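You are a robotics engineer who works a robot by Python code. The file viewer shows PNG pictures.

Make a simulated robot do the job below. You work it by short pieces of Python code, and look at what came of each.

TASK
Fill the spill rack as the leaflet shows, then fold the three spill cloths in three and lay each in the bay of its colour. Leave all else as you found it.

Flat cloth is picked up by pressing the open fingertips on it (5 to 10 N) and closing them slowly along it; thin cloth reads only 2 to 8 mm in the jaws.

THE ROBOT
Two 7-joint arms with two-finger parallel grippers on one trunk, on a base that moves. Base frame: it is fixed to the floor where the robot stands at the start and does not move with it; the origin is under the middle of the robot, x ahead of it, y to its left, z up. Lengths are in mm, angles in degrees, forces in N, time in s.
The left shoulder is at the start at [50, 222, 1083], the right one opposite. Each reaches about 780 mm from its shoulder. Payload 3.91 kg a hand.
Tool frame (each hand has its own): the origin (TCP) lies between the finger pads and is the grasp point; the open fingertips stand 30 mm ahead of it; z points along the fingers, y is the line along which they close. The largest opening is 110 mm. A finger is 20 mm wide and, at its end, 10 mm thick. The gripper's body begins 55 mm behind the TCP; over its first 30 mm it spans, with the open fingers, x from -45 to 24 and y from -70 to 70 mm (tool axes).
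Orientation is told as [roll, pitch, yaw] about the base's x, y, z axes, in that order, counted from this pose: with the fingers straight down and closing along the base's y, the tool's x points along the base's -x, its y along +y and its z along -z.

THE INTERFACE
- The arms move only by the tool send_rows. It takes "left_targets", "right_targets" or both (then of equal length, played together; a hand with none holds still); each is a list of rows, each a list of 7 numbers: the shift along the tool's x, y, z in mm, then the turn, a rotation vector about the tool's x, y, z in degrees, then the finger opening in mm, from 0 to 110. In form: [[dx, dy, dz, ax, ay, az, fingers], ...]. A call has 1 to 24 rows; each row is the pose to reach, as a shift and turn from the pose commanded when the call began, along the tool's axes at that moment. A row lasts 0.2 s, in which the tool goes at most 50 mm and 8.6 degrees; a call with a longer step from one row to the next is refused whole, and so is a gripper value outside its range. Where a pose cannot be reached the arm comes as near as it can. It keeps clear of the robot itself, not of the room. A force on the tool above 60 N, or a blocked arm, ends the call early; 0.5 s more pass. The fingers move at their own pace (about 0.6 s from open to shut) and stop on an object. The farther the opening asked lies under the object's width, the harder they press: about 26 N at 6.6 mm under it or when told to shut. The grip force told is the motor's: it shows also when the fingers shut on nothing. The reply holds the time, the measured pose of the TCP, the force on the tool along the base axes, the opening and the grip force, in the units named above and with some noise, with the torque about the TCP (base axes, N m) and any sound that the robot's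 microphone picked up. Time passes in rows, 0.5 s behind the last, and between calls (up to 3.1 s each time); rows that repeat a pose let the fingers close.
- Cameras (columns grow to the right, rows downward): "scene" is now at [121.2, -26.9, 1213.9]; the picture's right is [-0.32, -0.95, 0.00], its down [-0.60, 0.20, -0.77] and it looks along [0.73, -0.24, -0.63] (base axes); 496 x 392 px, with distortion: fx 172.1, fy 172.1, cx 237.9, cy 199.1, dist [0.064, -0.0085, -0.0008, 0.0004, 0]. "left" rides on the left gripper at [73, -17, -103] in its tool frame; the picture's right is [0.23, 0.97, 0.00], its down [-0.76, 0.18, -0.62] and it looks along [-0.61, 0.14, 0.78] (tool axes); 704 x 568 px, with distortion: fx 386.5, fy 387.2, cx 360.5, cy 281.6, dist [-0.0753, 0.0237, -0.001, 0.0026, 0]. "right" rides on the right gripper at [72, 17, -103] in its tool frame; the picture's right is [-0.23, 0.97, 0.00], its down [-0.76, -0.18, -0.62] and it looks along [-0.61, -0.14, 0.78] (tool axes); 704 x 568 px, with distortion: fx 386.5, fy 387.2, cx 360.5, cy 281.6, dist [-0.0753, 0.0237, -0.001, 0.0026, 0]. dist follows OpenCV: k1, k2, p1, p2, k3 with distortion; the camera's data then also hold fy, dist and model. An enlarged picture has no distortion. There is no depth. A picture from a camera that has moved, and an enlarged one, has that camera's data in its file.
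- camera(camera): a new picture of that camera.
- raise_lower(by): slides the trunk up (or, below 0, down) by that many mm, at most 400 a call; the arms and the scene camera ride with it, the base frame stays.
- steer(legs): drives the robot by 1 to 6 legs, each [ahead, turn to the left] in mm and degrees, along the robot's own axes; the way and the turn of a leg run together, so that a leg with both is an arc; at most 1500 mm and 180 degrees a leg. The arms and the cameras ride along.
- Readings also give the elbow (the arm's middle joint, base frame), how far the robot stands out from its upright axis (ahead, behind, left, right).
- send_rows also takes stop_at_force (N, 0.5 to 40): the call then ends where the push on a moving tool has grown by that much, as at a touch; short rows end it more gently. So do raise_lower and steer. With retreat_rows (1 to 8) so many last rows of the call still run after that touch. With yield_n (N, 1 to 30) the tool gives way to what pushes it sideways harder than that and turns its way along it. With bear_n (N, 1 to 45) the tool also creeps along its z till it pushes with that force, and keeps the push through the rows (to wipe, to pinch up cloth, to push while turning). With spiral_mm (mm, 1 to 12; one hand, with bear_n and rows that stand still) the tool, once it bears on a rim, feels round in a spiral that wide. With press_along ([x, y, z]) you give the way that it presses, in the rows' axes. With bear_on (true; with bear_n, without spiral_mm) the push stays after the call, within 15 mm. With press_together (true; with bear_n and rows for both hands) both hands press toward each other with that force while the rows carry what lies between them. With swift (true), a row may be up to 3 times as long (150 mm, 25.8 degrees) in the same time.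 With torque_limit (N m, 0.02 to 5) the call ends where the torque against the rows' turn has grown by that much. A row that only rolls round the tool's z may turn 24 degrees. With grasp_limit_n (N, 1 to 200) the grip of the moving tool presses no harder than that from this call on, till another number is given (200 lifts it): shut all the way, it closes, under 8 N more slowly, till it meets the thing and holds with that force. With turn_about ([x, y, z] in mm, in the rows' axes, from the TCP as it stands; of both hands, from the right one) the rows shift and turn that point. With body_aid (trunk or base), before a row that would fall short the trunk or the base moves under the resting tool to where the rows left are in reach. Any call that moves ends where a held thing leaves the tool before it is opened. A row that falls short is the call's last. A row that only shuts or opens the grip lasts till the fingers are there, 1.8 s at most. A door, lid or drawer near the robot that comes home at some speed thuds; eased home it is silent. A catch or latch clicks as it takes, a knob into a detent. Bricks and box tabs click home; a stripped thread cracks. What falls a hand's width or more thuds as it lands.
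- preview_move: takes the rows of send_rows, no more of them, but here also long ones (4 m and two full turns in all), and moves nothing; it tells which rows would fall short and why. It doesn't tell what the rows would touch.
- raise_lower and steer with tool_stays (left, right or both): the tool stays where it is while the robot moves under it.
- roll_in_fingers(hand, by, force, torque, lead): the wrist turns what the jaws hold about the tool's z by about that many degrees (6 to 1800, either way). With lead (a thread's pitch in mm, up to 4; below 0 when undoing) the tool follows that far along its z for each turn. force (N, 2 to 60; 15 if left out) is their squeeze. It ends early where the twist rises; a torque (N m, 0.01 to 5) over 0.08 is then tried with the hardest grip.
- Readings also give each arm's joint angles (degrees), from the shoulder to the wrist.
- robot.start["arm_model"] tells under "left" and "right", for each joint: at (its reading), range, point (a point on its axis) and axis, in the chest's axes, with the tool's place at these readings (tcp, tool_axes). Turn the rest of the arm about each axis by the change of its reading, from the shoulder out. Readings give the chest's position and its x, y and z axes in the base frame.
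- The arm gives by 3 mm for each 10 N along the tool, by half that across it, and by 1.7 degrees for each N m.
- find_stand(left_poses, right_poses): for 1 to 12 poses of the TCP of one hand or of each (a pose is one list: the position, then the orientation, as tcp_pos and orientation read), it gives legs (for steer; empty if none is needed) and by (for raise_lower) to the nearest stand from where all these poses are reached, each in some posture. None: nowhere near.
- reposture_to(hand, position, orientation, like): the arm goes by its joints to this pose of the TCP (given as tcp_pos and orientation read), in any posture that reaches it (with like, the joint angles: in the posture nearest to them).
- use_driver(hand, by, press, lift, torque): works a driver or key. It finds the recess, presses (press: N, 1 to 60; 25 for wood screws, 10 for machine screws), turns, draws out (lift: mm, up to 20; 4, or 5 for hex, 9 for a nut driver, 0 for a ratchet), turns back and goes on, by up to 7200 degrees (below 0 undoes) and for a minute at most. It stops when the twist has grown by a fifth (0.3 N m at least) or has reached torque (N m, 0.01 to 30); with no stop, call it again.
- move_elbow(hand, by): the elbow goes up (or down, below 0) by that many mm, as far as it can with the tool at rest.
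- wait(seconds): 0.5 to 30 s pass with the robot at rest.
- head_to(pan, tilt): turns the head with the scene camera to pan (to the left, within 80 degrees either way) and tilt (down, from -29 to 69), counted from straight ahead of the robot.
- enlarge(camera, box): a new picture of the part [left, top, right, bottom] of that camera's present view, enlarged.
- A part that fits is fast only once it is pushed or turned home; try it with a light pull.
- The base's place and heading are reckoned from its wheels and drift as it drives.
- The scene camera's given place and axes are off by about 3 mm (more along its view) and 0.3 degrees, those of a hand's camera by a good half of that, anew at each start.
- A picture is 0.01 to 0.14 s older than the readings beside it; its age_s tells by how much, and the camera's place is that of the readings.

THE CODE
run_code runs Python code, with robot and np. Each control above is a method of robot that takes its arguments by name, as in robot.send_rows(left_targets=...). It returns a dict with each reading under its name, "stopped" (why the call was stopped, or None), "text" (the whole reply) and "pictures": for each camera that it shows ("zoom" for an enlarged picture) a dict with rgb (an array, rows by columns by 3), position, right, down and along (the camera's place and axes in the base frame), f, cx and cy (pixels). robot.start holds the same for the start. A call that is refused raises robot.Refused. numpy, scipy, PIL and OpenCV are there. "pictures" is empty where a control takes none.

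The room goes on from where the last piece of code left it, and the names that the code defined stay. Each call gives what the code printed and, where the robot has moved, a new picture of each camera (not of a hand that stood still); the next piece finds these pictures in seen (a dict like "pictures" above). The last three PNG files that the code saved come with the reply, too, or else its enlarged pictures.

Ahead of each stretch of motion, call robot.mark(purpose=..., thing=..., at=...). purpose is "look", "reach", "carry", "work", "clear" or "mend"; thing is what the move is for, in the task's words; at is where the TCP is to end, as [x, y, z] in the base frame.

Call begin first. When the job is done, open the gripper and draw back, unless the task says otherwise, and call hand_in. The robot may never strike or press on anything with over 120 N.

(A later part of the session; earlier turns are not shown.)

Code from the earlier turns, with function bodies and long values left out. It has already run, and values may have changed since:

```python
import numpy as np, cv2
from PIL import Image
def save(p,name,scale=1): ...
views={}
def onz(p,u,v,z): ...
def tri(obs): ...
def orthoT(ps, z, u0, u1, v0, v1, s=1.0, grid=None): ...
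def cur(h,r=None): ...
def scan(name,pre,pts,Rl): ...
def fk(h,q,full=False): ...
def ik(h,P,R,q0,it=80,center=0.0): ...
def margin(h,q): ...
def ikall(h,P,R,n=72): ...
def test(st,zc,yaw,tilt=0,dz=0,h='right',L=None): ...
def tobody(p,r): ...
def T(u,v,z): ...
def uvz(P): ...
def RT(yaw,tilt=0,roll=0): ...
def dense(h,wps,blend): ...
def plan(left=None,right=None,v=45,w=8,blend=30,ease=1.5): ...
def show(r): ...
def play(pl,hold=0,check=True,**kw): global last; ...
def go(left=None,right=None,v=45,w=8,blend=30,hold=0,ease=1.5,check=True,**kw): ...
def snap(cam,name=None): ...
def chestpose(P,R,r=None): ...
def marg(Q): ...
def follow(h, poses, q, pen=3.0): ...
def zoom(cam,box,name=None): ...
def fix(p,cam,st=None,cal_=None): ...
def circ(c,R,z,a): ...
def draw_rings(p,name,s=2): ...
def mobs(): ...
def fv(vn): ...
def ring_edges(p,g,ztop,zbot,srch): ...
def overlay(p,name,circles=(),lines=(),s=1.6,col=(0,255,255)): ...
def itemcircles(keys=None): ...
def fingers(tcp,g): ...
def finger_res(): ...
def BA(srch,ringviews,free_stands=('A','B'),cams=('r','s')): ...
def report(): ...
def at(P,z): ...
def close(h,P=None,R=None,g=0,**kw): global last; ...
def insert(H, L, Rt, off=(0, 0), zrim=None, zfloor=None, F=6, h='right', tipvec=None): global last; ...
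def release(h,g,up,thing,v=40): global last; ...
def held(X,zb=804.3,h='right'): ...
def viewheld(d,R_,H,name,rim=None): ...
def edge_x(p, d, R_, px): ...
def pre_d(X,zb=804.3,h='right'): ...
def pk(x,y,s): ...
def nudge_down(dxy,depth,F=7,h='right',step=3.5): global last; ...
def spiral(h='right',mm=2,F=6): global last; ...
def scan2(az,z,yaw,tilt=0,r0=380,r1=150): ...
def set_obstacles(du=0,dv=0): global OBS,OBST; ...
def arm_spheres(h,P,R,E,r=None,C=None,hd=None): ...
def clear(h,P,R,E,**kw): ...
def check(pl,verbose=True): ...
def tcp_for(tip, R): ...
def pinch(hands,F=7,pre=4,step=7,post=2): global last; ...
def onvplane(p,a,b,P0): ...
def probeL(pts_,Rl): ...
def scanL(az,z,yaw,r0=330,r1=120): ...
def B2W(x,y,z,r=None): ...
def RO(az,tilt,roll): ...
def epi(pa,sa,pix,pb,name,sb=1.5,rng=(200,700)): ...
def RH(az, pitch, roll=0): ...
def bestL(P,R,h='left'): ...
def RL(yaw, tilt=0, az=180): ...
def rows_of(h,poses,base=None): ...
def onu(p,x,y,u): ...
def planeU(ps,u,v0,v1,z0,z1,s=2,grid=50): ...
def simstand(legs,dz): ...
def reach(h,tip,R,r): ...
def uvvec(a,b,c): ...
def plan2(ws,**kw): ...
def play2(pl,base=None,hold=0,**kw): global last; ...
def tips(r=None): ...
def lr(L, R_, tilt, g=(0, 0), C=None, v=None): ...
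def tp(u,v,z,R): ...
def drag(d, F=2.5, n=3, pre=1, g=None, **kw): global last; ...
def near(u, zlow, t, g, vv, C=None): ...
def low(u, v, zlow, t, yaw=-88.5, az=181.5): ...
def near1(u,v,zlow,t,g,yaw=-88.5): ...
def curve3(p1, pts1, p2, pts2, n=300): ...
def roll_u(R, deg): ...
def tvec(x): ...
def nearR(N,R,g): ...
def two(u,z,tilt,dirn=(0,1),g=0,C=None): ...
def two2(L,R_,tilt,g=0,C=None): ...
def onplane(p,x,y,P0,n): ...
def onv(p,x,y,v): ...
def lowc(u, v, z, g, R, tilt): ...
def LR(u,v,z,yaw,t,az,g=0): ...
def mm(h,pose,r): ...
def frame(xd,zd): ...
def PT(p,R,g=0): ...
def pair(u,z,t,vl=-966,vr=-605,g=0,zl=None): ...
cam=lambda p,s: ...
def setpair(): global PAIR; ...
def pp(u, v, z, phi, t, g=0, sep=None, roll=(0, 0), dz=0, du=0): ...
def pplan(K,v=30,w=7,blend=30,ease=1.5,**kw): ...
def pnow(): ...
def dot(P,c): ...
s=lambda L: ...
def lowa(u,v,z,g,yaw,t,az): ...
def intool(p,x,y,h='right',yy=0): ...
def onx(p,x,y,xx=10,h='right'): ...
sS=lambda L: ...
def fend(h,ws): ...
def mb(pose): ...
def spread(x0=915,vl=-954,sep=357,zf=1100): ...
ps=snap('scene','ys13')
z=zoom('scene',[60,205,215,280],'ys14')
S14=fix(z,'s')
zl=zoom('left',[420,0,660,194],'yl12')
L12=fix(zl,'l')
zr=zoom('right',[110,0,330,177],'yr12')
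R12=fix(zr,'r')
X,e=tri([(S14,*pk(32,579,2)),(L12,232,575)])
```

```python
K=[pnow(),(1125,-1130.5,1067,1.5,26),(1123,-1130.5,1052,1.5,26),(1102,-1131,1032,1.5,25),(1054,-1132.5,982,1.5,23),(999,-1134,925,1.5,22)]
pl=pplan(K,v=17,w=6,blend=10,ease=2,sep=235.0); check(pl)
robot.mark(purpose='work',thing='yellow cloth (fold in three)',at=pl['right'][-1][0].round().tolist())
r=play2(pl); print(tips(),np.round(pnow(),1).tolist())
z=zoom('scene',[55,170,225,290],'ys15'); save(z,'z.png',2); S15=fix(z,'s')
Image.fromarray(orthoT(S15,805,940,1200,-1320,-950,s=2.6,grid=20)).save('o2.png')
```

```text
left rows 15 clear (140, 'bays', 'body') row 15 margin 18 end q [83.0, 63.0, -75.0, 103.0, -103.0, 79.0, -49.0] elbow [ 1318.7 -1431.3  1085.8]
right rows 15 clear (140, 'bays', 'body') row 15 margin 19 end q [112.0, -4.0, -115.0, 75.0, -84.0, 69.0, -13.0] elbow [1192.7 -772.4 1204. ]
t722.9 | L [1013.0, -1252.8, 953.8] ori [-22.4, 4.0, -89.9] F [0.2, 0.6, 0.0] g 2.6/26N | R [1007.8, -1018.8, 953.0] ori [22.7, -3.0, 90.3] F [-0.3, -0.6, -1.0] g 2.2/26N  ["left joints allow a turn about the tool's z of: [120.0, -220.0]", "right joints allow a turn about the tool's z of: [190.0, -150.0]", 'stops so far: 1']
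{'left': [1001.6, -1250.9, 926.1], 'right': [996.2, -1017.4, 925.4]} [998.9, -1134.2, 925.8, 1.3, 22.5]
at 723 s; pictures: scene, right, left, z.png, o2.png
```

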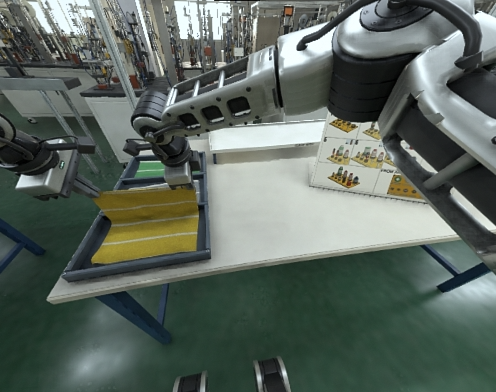

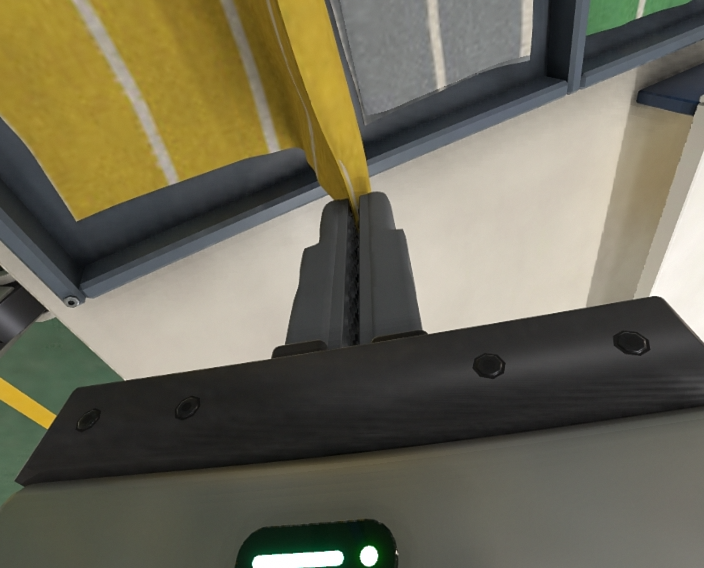

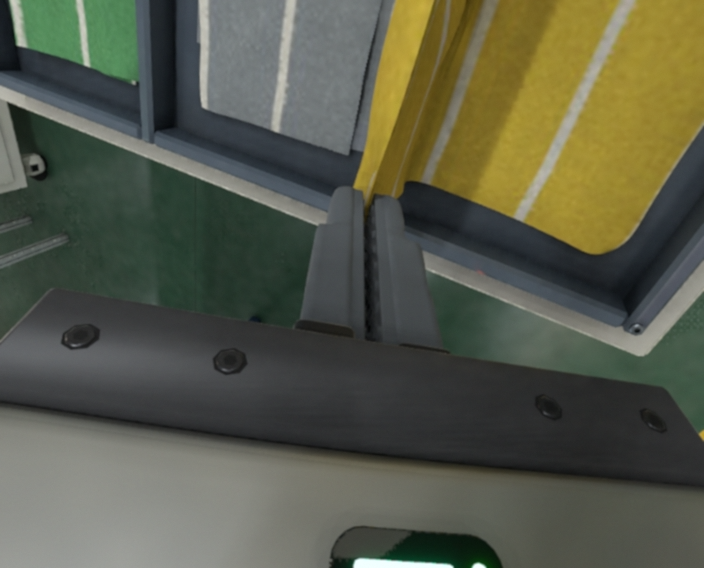

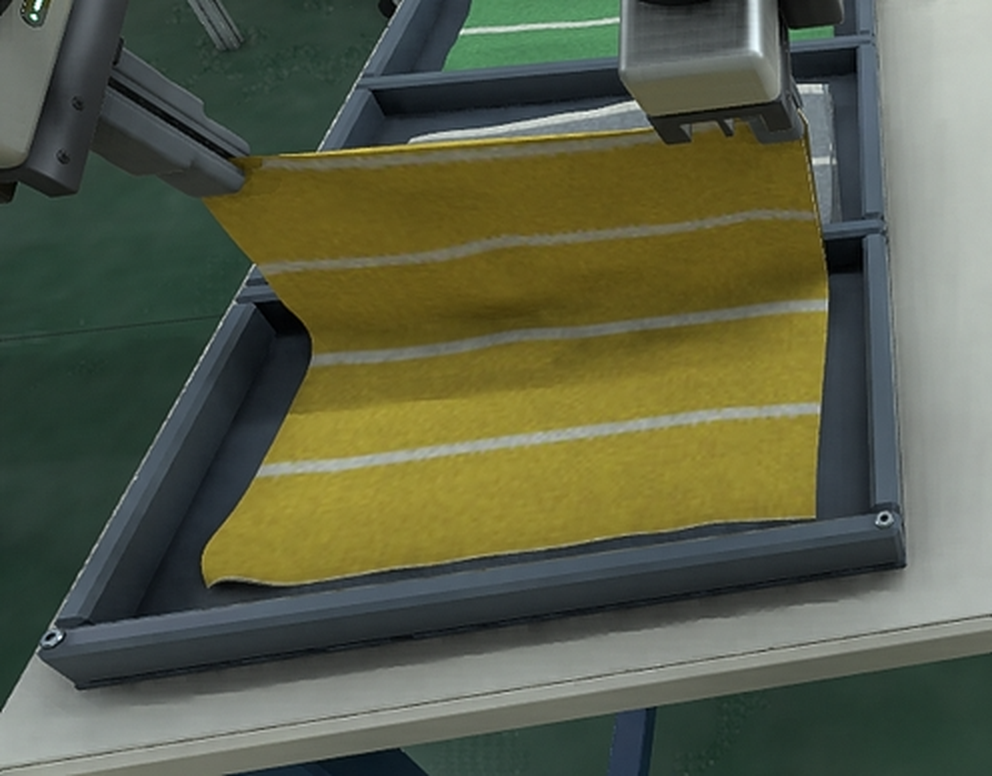

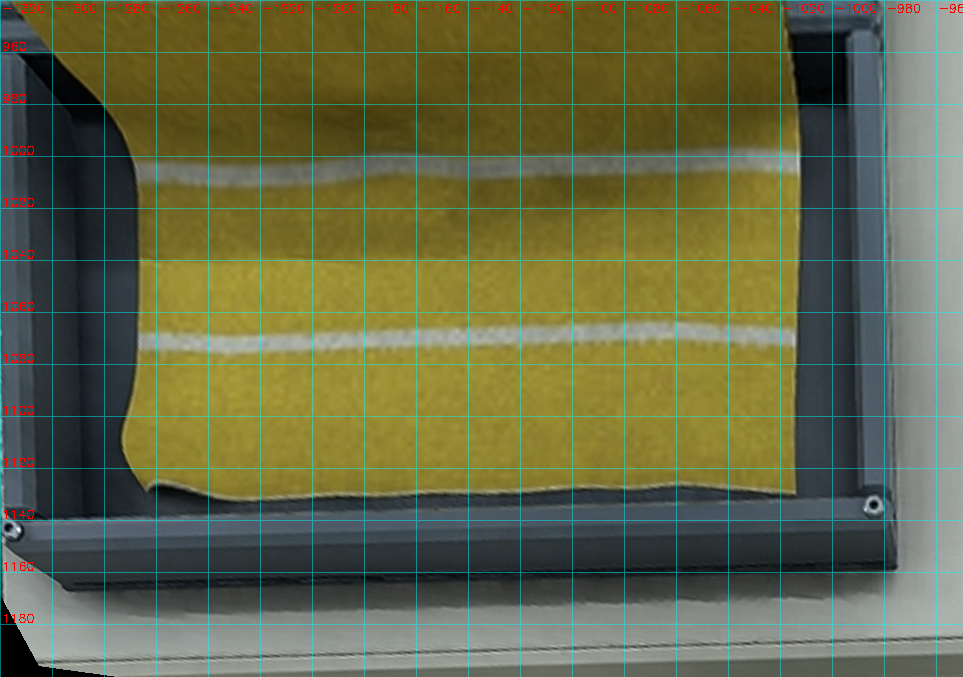

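```python
z=zoom('scene',[80,245,125,281],'ys16'); save(z,'z.png',1.6); S16=fix(z,'s')
zl=zoom('left',[520,160,690,297],'yl13'); save(zl,'l.png'); L13=fix(zl,'l')
```

```text
at 723 s; pictures: z.png, l.png
```

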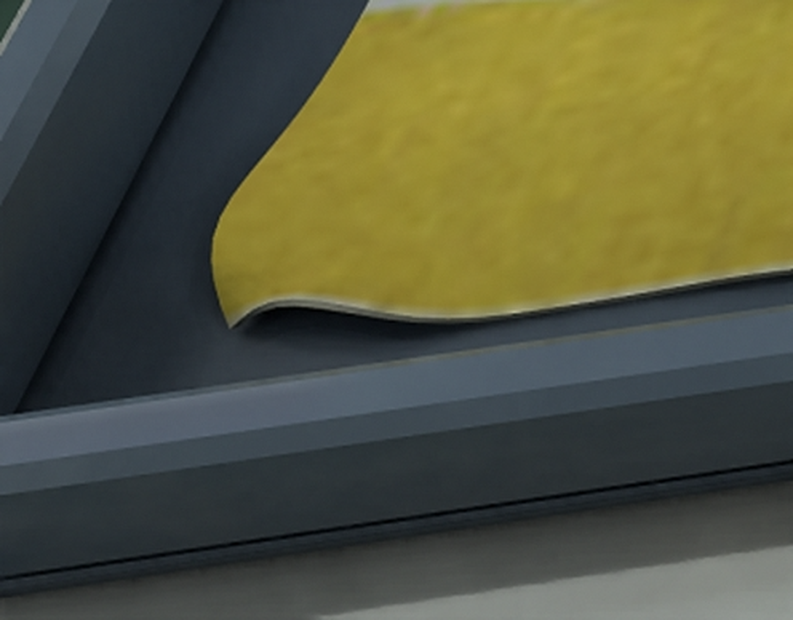

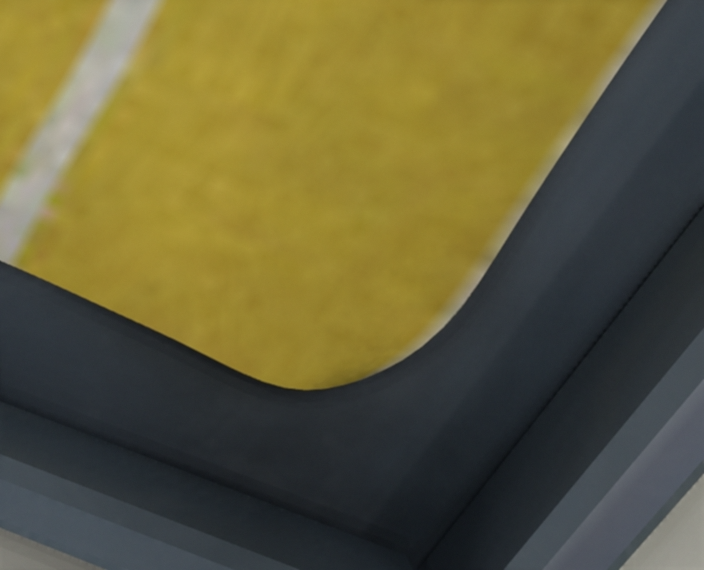

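```python
K=[pnow(),(1021,-1134.5,922,1.5,24),(1055,-1134,892,1.5,26),(1085,-1133.5,861,1.5,28),(1103,-1133,838,1.5,29),(1112,-1133,823,1.5,30)]
pl=pplan(K,v=15,w=6,blend=10,ease=2,sep=235.0); check(pl)
robot.mark(purpose='work',thing='yellow cloth (fold in three)',at=pl['right'][-1][0].round().tolist())
r=play2(pl); print(tips(),np.round(pnow(),1).tolist())
z=zoom('scene',[55,170,225,290],'ys17'); save(z,'z.png',2); S17=fix(z,'s')
Lf=fix(snap('left','yl14'),'l'); Rf=fix(snap('right','yr14'),'r')
Image.fromarray(np.hstack([orthoT(Lf,809,960,1170,-1310,-1190,s=3.5,grid=20),orthoT(Rf,809,960,1170,-1090,-970,s=3.5,grid=20)])).save('o2.png')
```

```text
left rows 13 clear (45, 'bays', 'body') row 13 margin 12 end q [78.0, 83.0, -98.0, 132.0, -130.0, 56.0, -28.0] elbow [ 1417.5 -1467.5  1085.2]
right rows 13 clear (42, 'bays', 'body') row 13 margin 12 end q [112.0, -11.0, -125.0, 103.0, -106.0, 63.0, 30.0] elbow [1196.5 -804.3 1196.7]
t726.4 | L [1131.3, -1253.1, 848.0] ori [-30.6, 4.2, -90.4] F [-0.2, 0.5, -0.1] g 2.6/26N | R [1125.2, -1017.8, 849.8] ori [30.0, -3.1, 89.7] F [-0.9, -0.4, 0.8] g 2.2/26N  ["left joints allow a turn about the tool's z of: [150.0, -200.0]", "right joints allow a turn about the tool's z of: [180.0, -200.0]", 'stops so far: 1']
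{'left': [1116.1, -1251.1, 822.2], 'right': [1110.2, -1016.3, 823.9]} [1113.2, -1133.7, 823.0, 1.4, 30.3]
at 726 s; pictures: scene, right, left, z.png, o2.png
```

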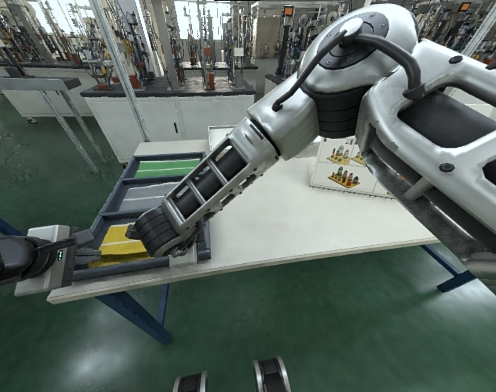

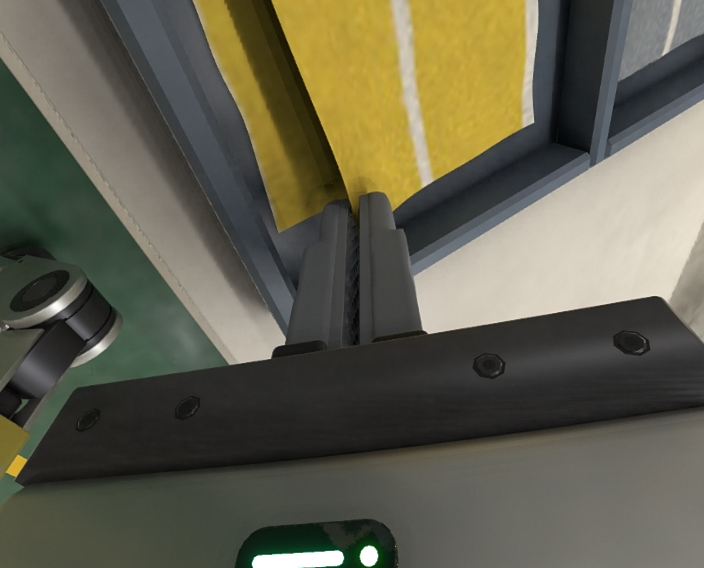

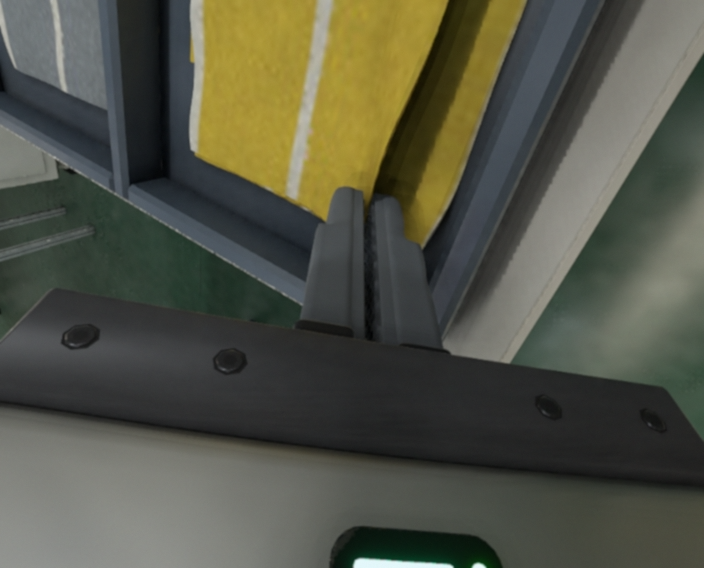

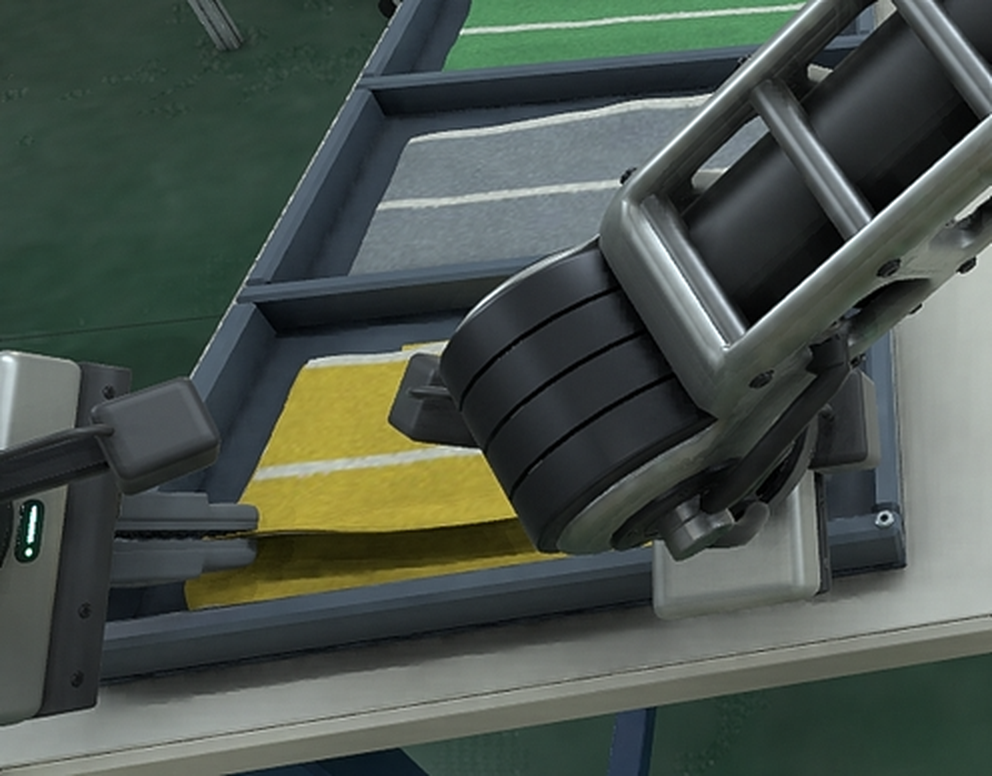

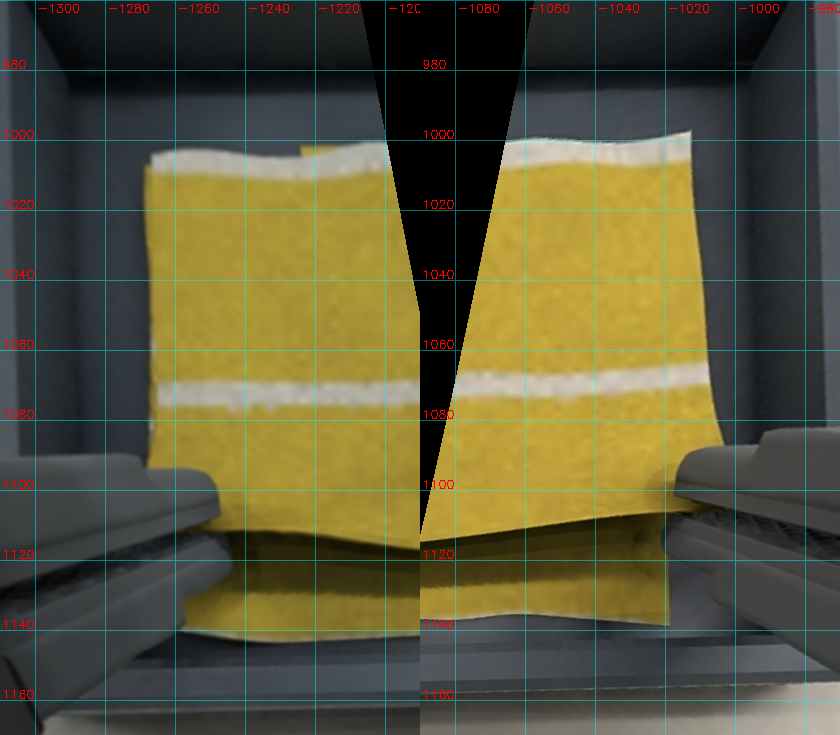

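```python
k=pnow()
def at(du,dz,g,t=30): return pp(k[0]+du,k[1],k[2]+dz,k[3],t,g,235.0)
ws=[at(1,1,7),at(2.5,3,13),at(5,7,16),at(10,14,20),at(19,27,25),at(32,48,26),at(44,72,26,29),at(50,88,26,28)]
pl={h:[w[h] for w in ws] for h in ('left','right')}; check(pl)
robot.mark(purpose='clear',thing='yellow cloth',at=pl['right'][-1][0].round().tolist())
r=play2(pl); print(tips())
Lf=fix(snap('left','yl15'),'l'); Rf=fix(snap('right','yr15'),'r')
Image.fromarray(np.hstack([orthoT(Lf,809,960,1170,-1310,-1150,s=3,grid=20),orthoT(Rf,809,960,1170,-1130,-970,s=3,grid=20)])).save('o2.png')
```

```text
left rows 8 clear (-99, 'unreachable', '') row 8 margin -99 end q [139.0, 95.0, -141.0, 144.0, -115.0, 70.0, -36.0] elbow None
right rows 8 clear (44, 'bays', 'body') row 1 margin 13 end q [122.0, -6.0, -111.0, 112.0, -93.0, 71.0, 27.0] elbow [1216.  -781.6 1249.5]
t728.8 | L [1178.7, -1251.0, 938.2] ori [-28.1, 3.8, -90.2] F [0.7, 0.0, 0.1] g 25.8/0N | R [1175.2, -1014.8, 937.7] ori [28.5, -2.6, 89.8] F [-0.1, -0.3, -0.2] g 25.1/0N  ["left joints allow a turn about the tool's z of: [130.0, -200.0]", "right joints allow a turn about the tool's z of: [160.0, -200.0]", 'stops so far: 1']
{'left': [1164.5, -1249.2, 911.8], 'right': [1160.9, -1013.5, 911.4]}
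at 729 s; pictures: scene, right, left, o2.png
```

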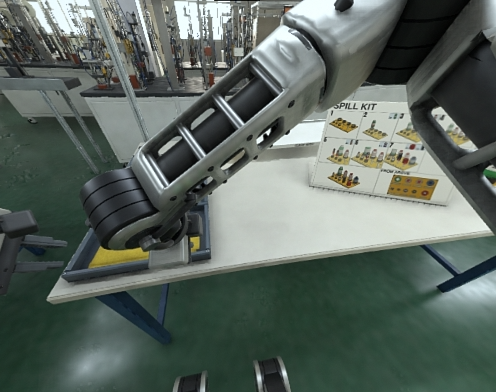

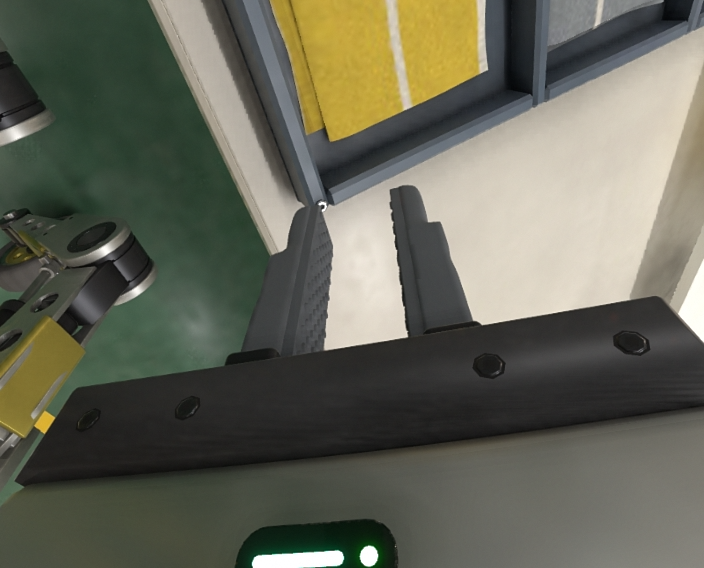

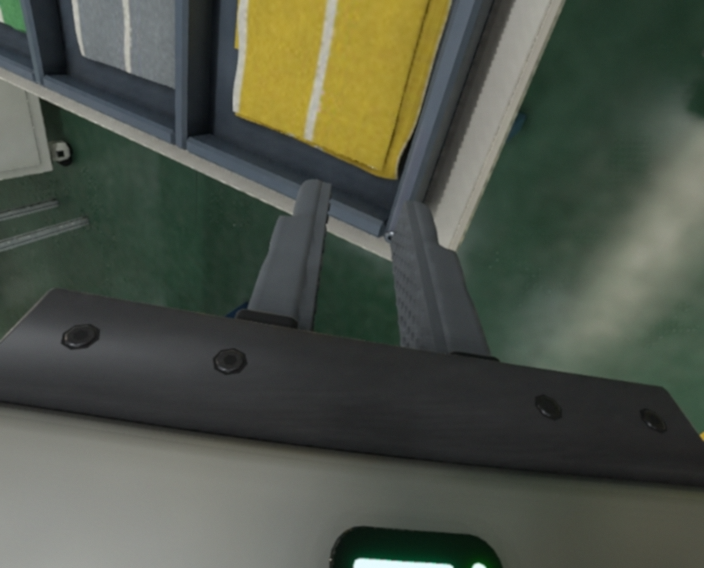

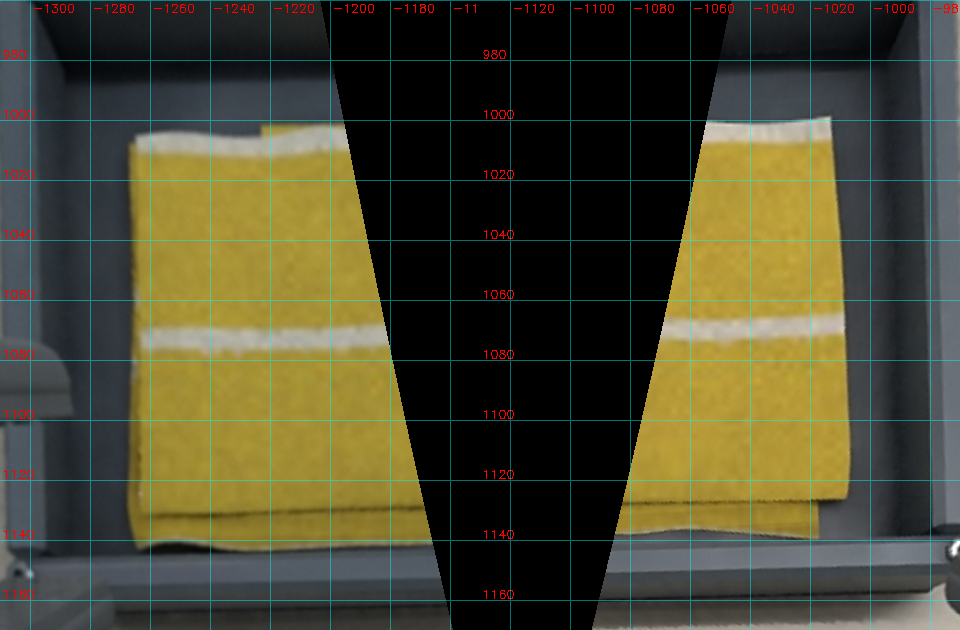

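```python
wl=[LR(1160,-1340,990,-90,12,180,50)]; wr=[LR(1205,-760,985,90,10,180,50)]
pl=plan(left=wl,right=wr,v=40,w=7,ease=2); check(pl)
f=robot.preview_move(left_targets=rows_of('left',pl['left']),right_targets=rows_of('right',pl['right'])); print(f['text'][:400])
if 'fall short' not in f['text']:
    robot.mark(purpose='clear',thing='spill cloths',at=wr[-1][0].round().tolist())
    r=play2(pl); print(tips())
```

```text
left rows 9 clear (150, 'bays', 'body') row 1 margin 1 end q [45.0, 86.0, -21.0, 120.0, -87.0, 102.0, -58.0] elbow [ 1437.  -1470.6  1092. ]
right rows 9 clear (150, 'bays', 'body') row 1 margin 6 end q [134.0, 58.0, -111.0, 138.0, -72.0, 83.0, -15.0] elbow [1337.7 -487.5 1214.1]
every row is in reach
t731.3 | L [1168.6, -1338.8, 1019.4] ori [-12.3, 0.2, -89.9] F [-0.1, -0.7, 0.4] g 49.9/0N | R [1210.8, -761.6, 1013.1] ori [10.1, -0.3, 89.7] F [-0.1, 0.3, 0.2] g 50.2/0N  ["left joints allow a turn about the tool's z of: [110.0, -230.0]", "right joints allow a turn about the tool's z of: [190.0, -160.0]", 'stops so far: 1']
{'left': [1162.2, -1338.7, 990.1], 'right': [1205.6, -761.4, 983.6]}
at 731 s; pictures: scene, right, left
```

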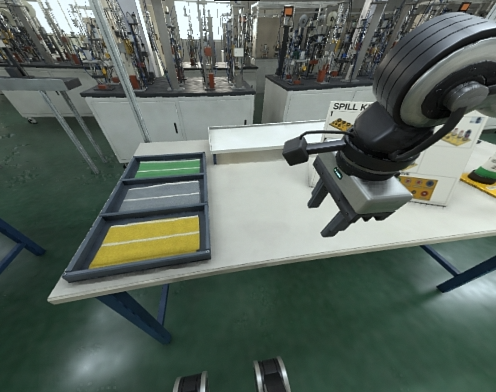

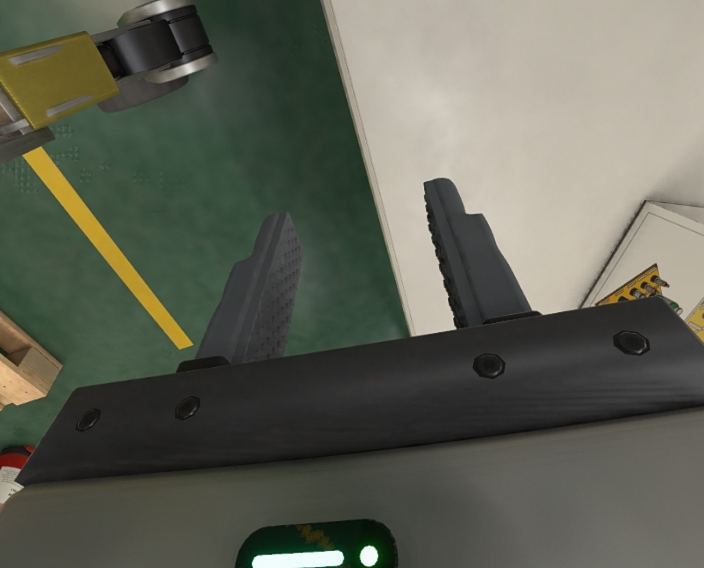

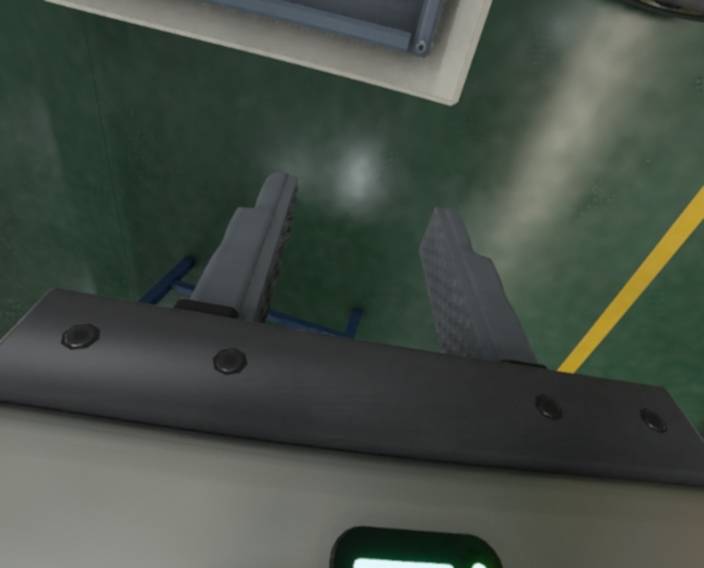

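```python
z=zoom('scene',[55,145,225,285],'fin1'); save(z,'z.png',2); SF=fix(z,'s')
Image.fromarray(orthoT(SF,809,590,1190,-1330,-950,s=1.6,grid=50)).save('o.png')
z=zoom('scene',[430,130,496,210],'fin2'); save(z,'z2.png',1.5)
```

```text
at 731 s; pictures: z.png, o.png, z2.png
```

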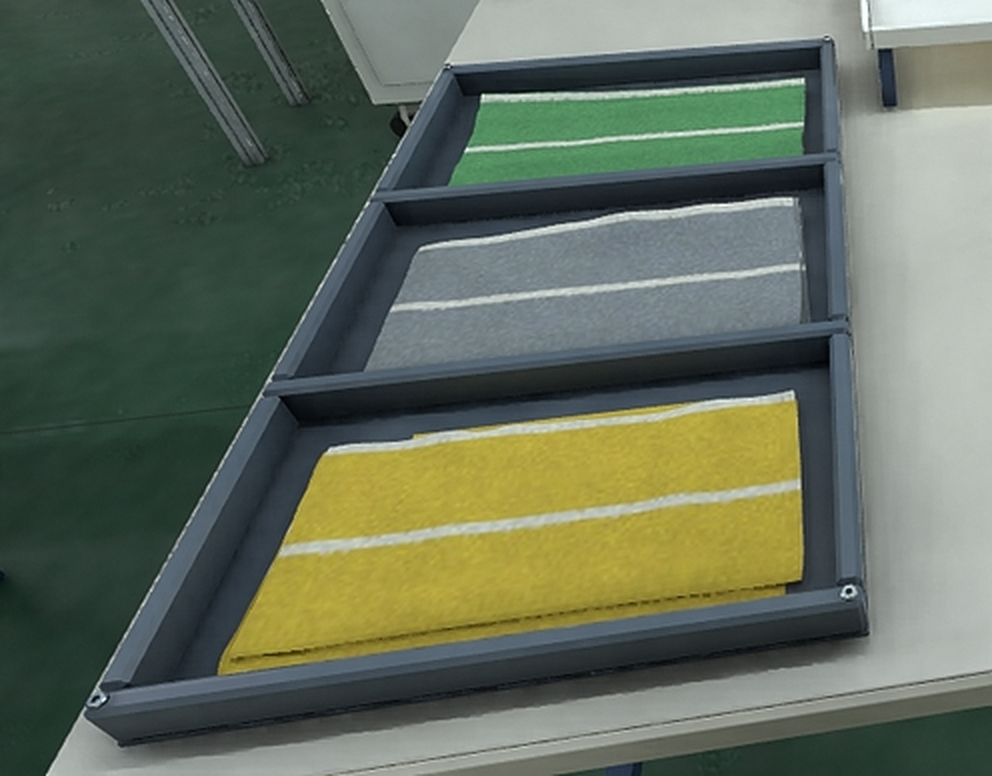

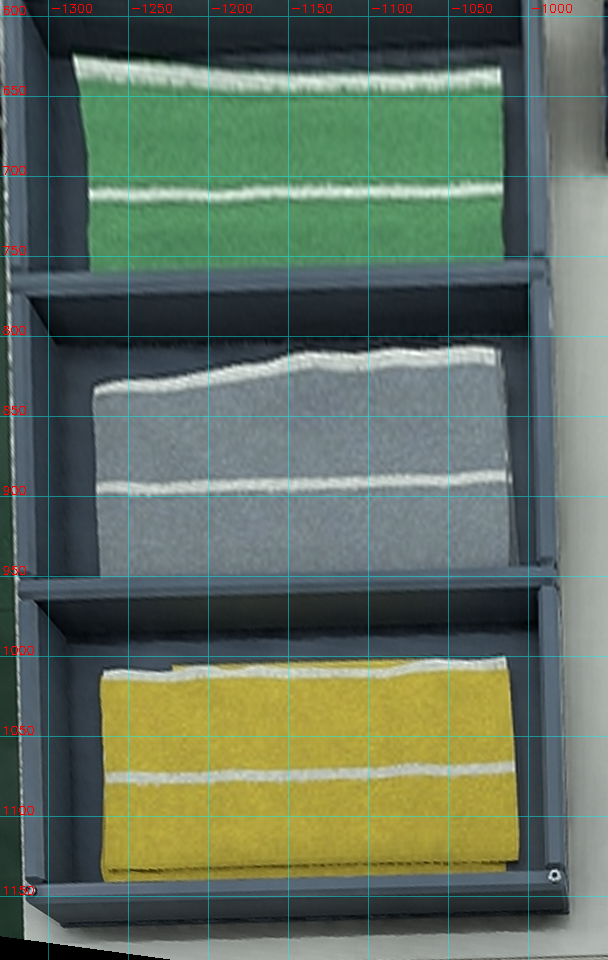

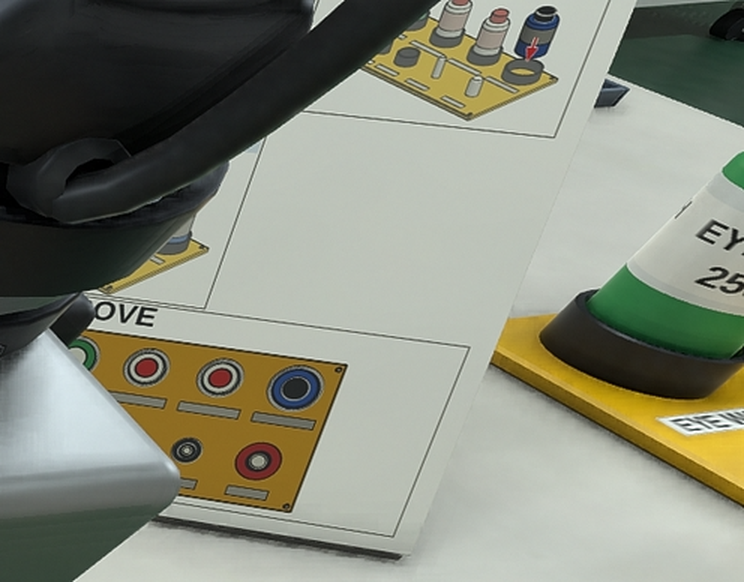

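```python
R11=fix(views['yr11'],'r'); L11=fix(views['yl11'],'l')
X,e=tri([(SF,*pk(797,198,2)),(R11,476,16)]); print('grey far right',uvz(X),e)
X,e=tri([(SF,*pk(418,247,2)),(L11,250,70)]); print('grey far left',uvz(X),e)
robot.mark(purpose='look',thing='spill rack',at=cur('right')[0].round().tolist())
r=robot.head_to(pan=-55,tilt=30); last=r
save(snap('scene'),'s.png',2)
```

```text
grey far right [  812.3 -1017.8   810.8] [0.5, 0.5]
grey far left [  826.6 -1273.4   807.2] [2.5, 2.5]
at 733 s; pictures: scene, s.png
```

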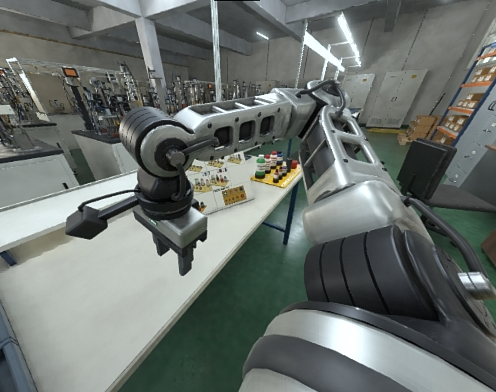

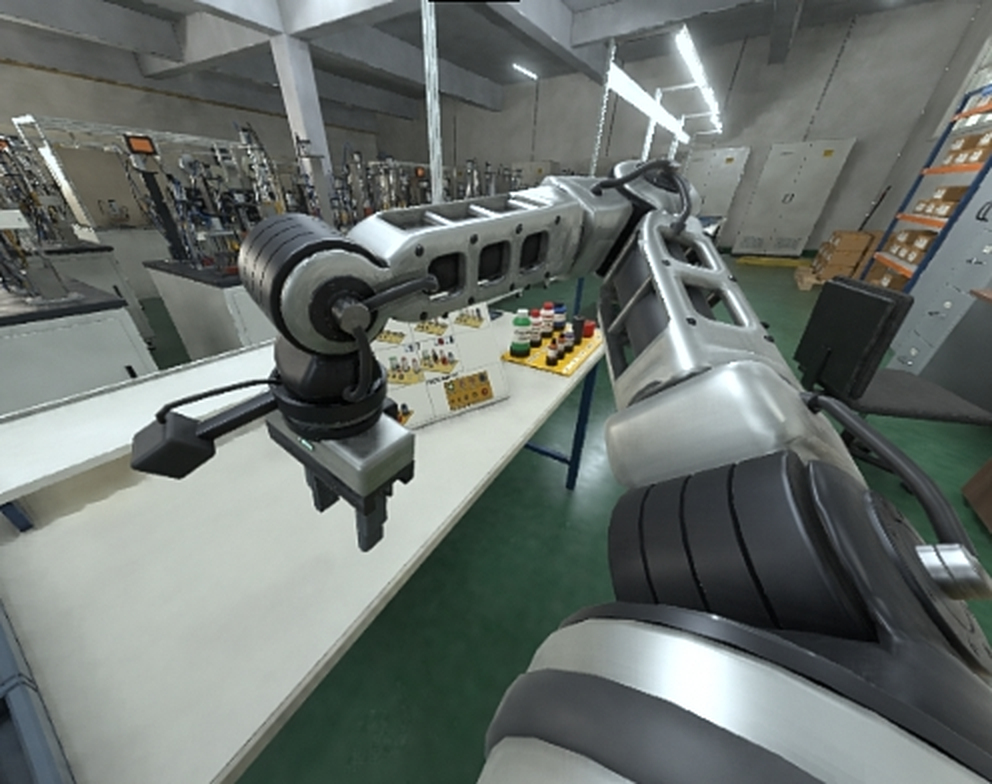

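```python
z=zoom('scene',[238,140,313,200]); save(z,'z.png',2)
```

```text
at 733 s; pictures: z.png
```

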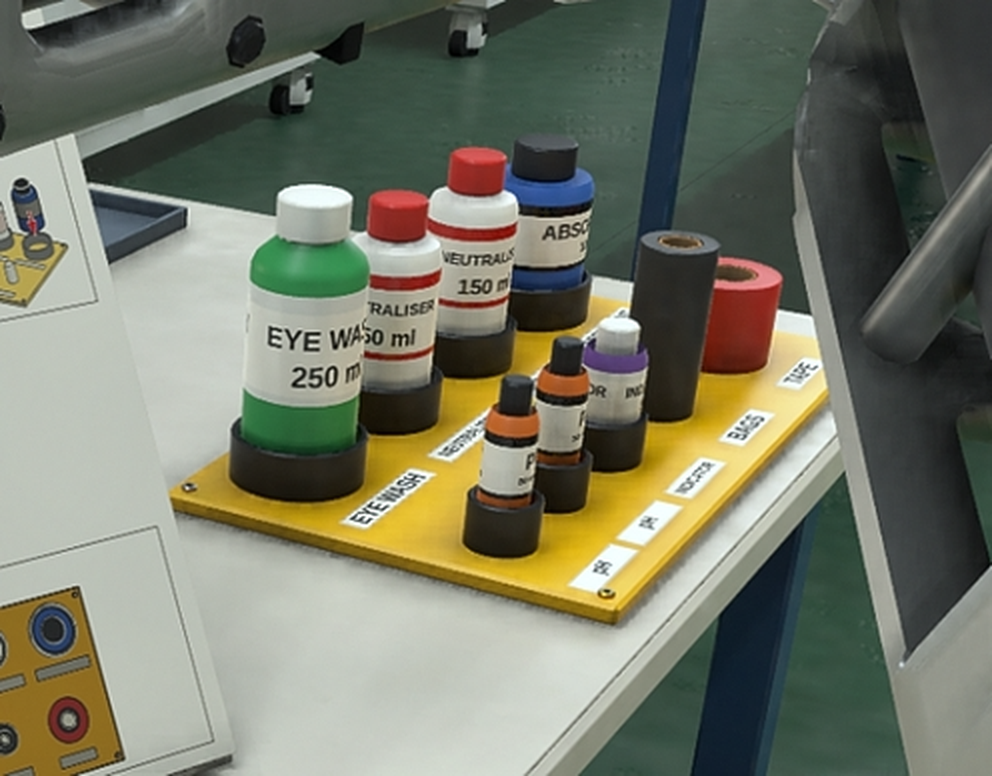

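Request:
hand_in()

```text
Handed in.
```

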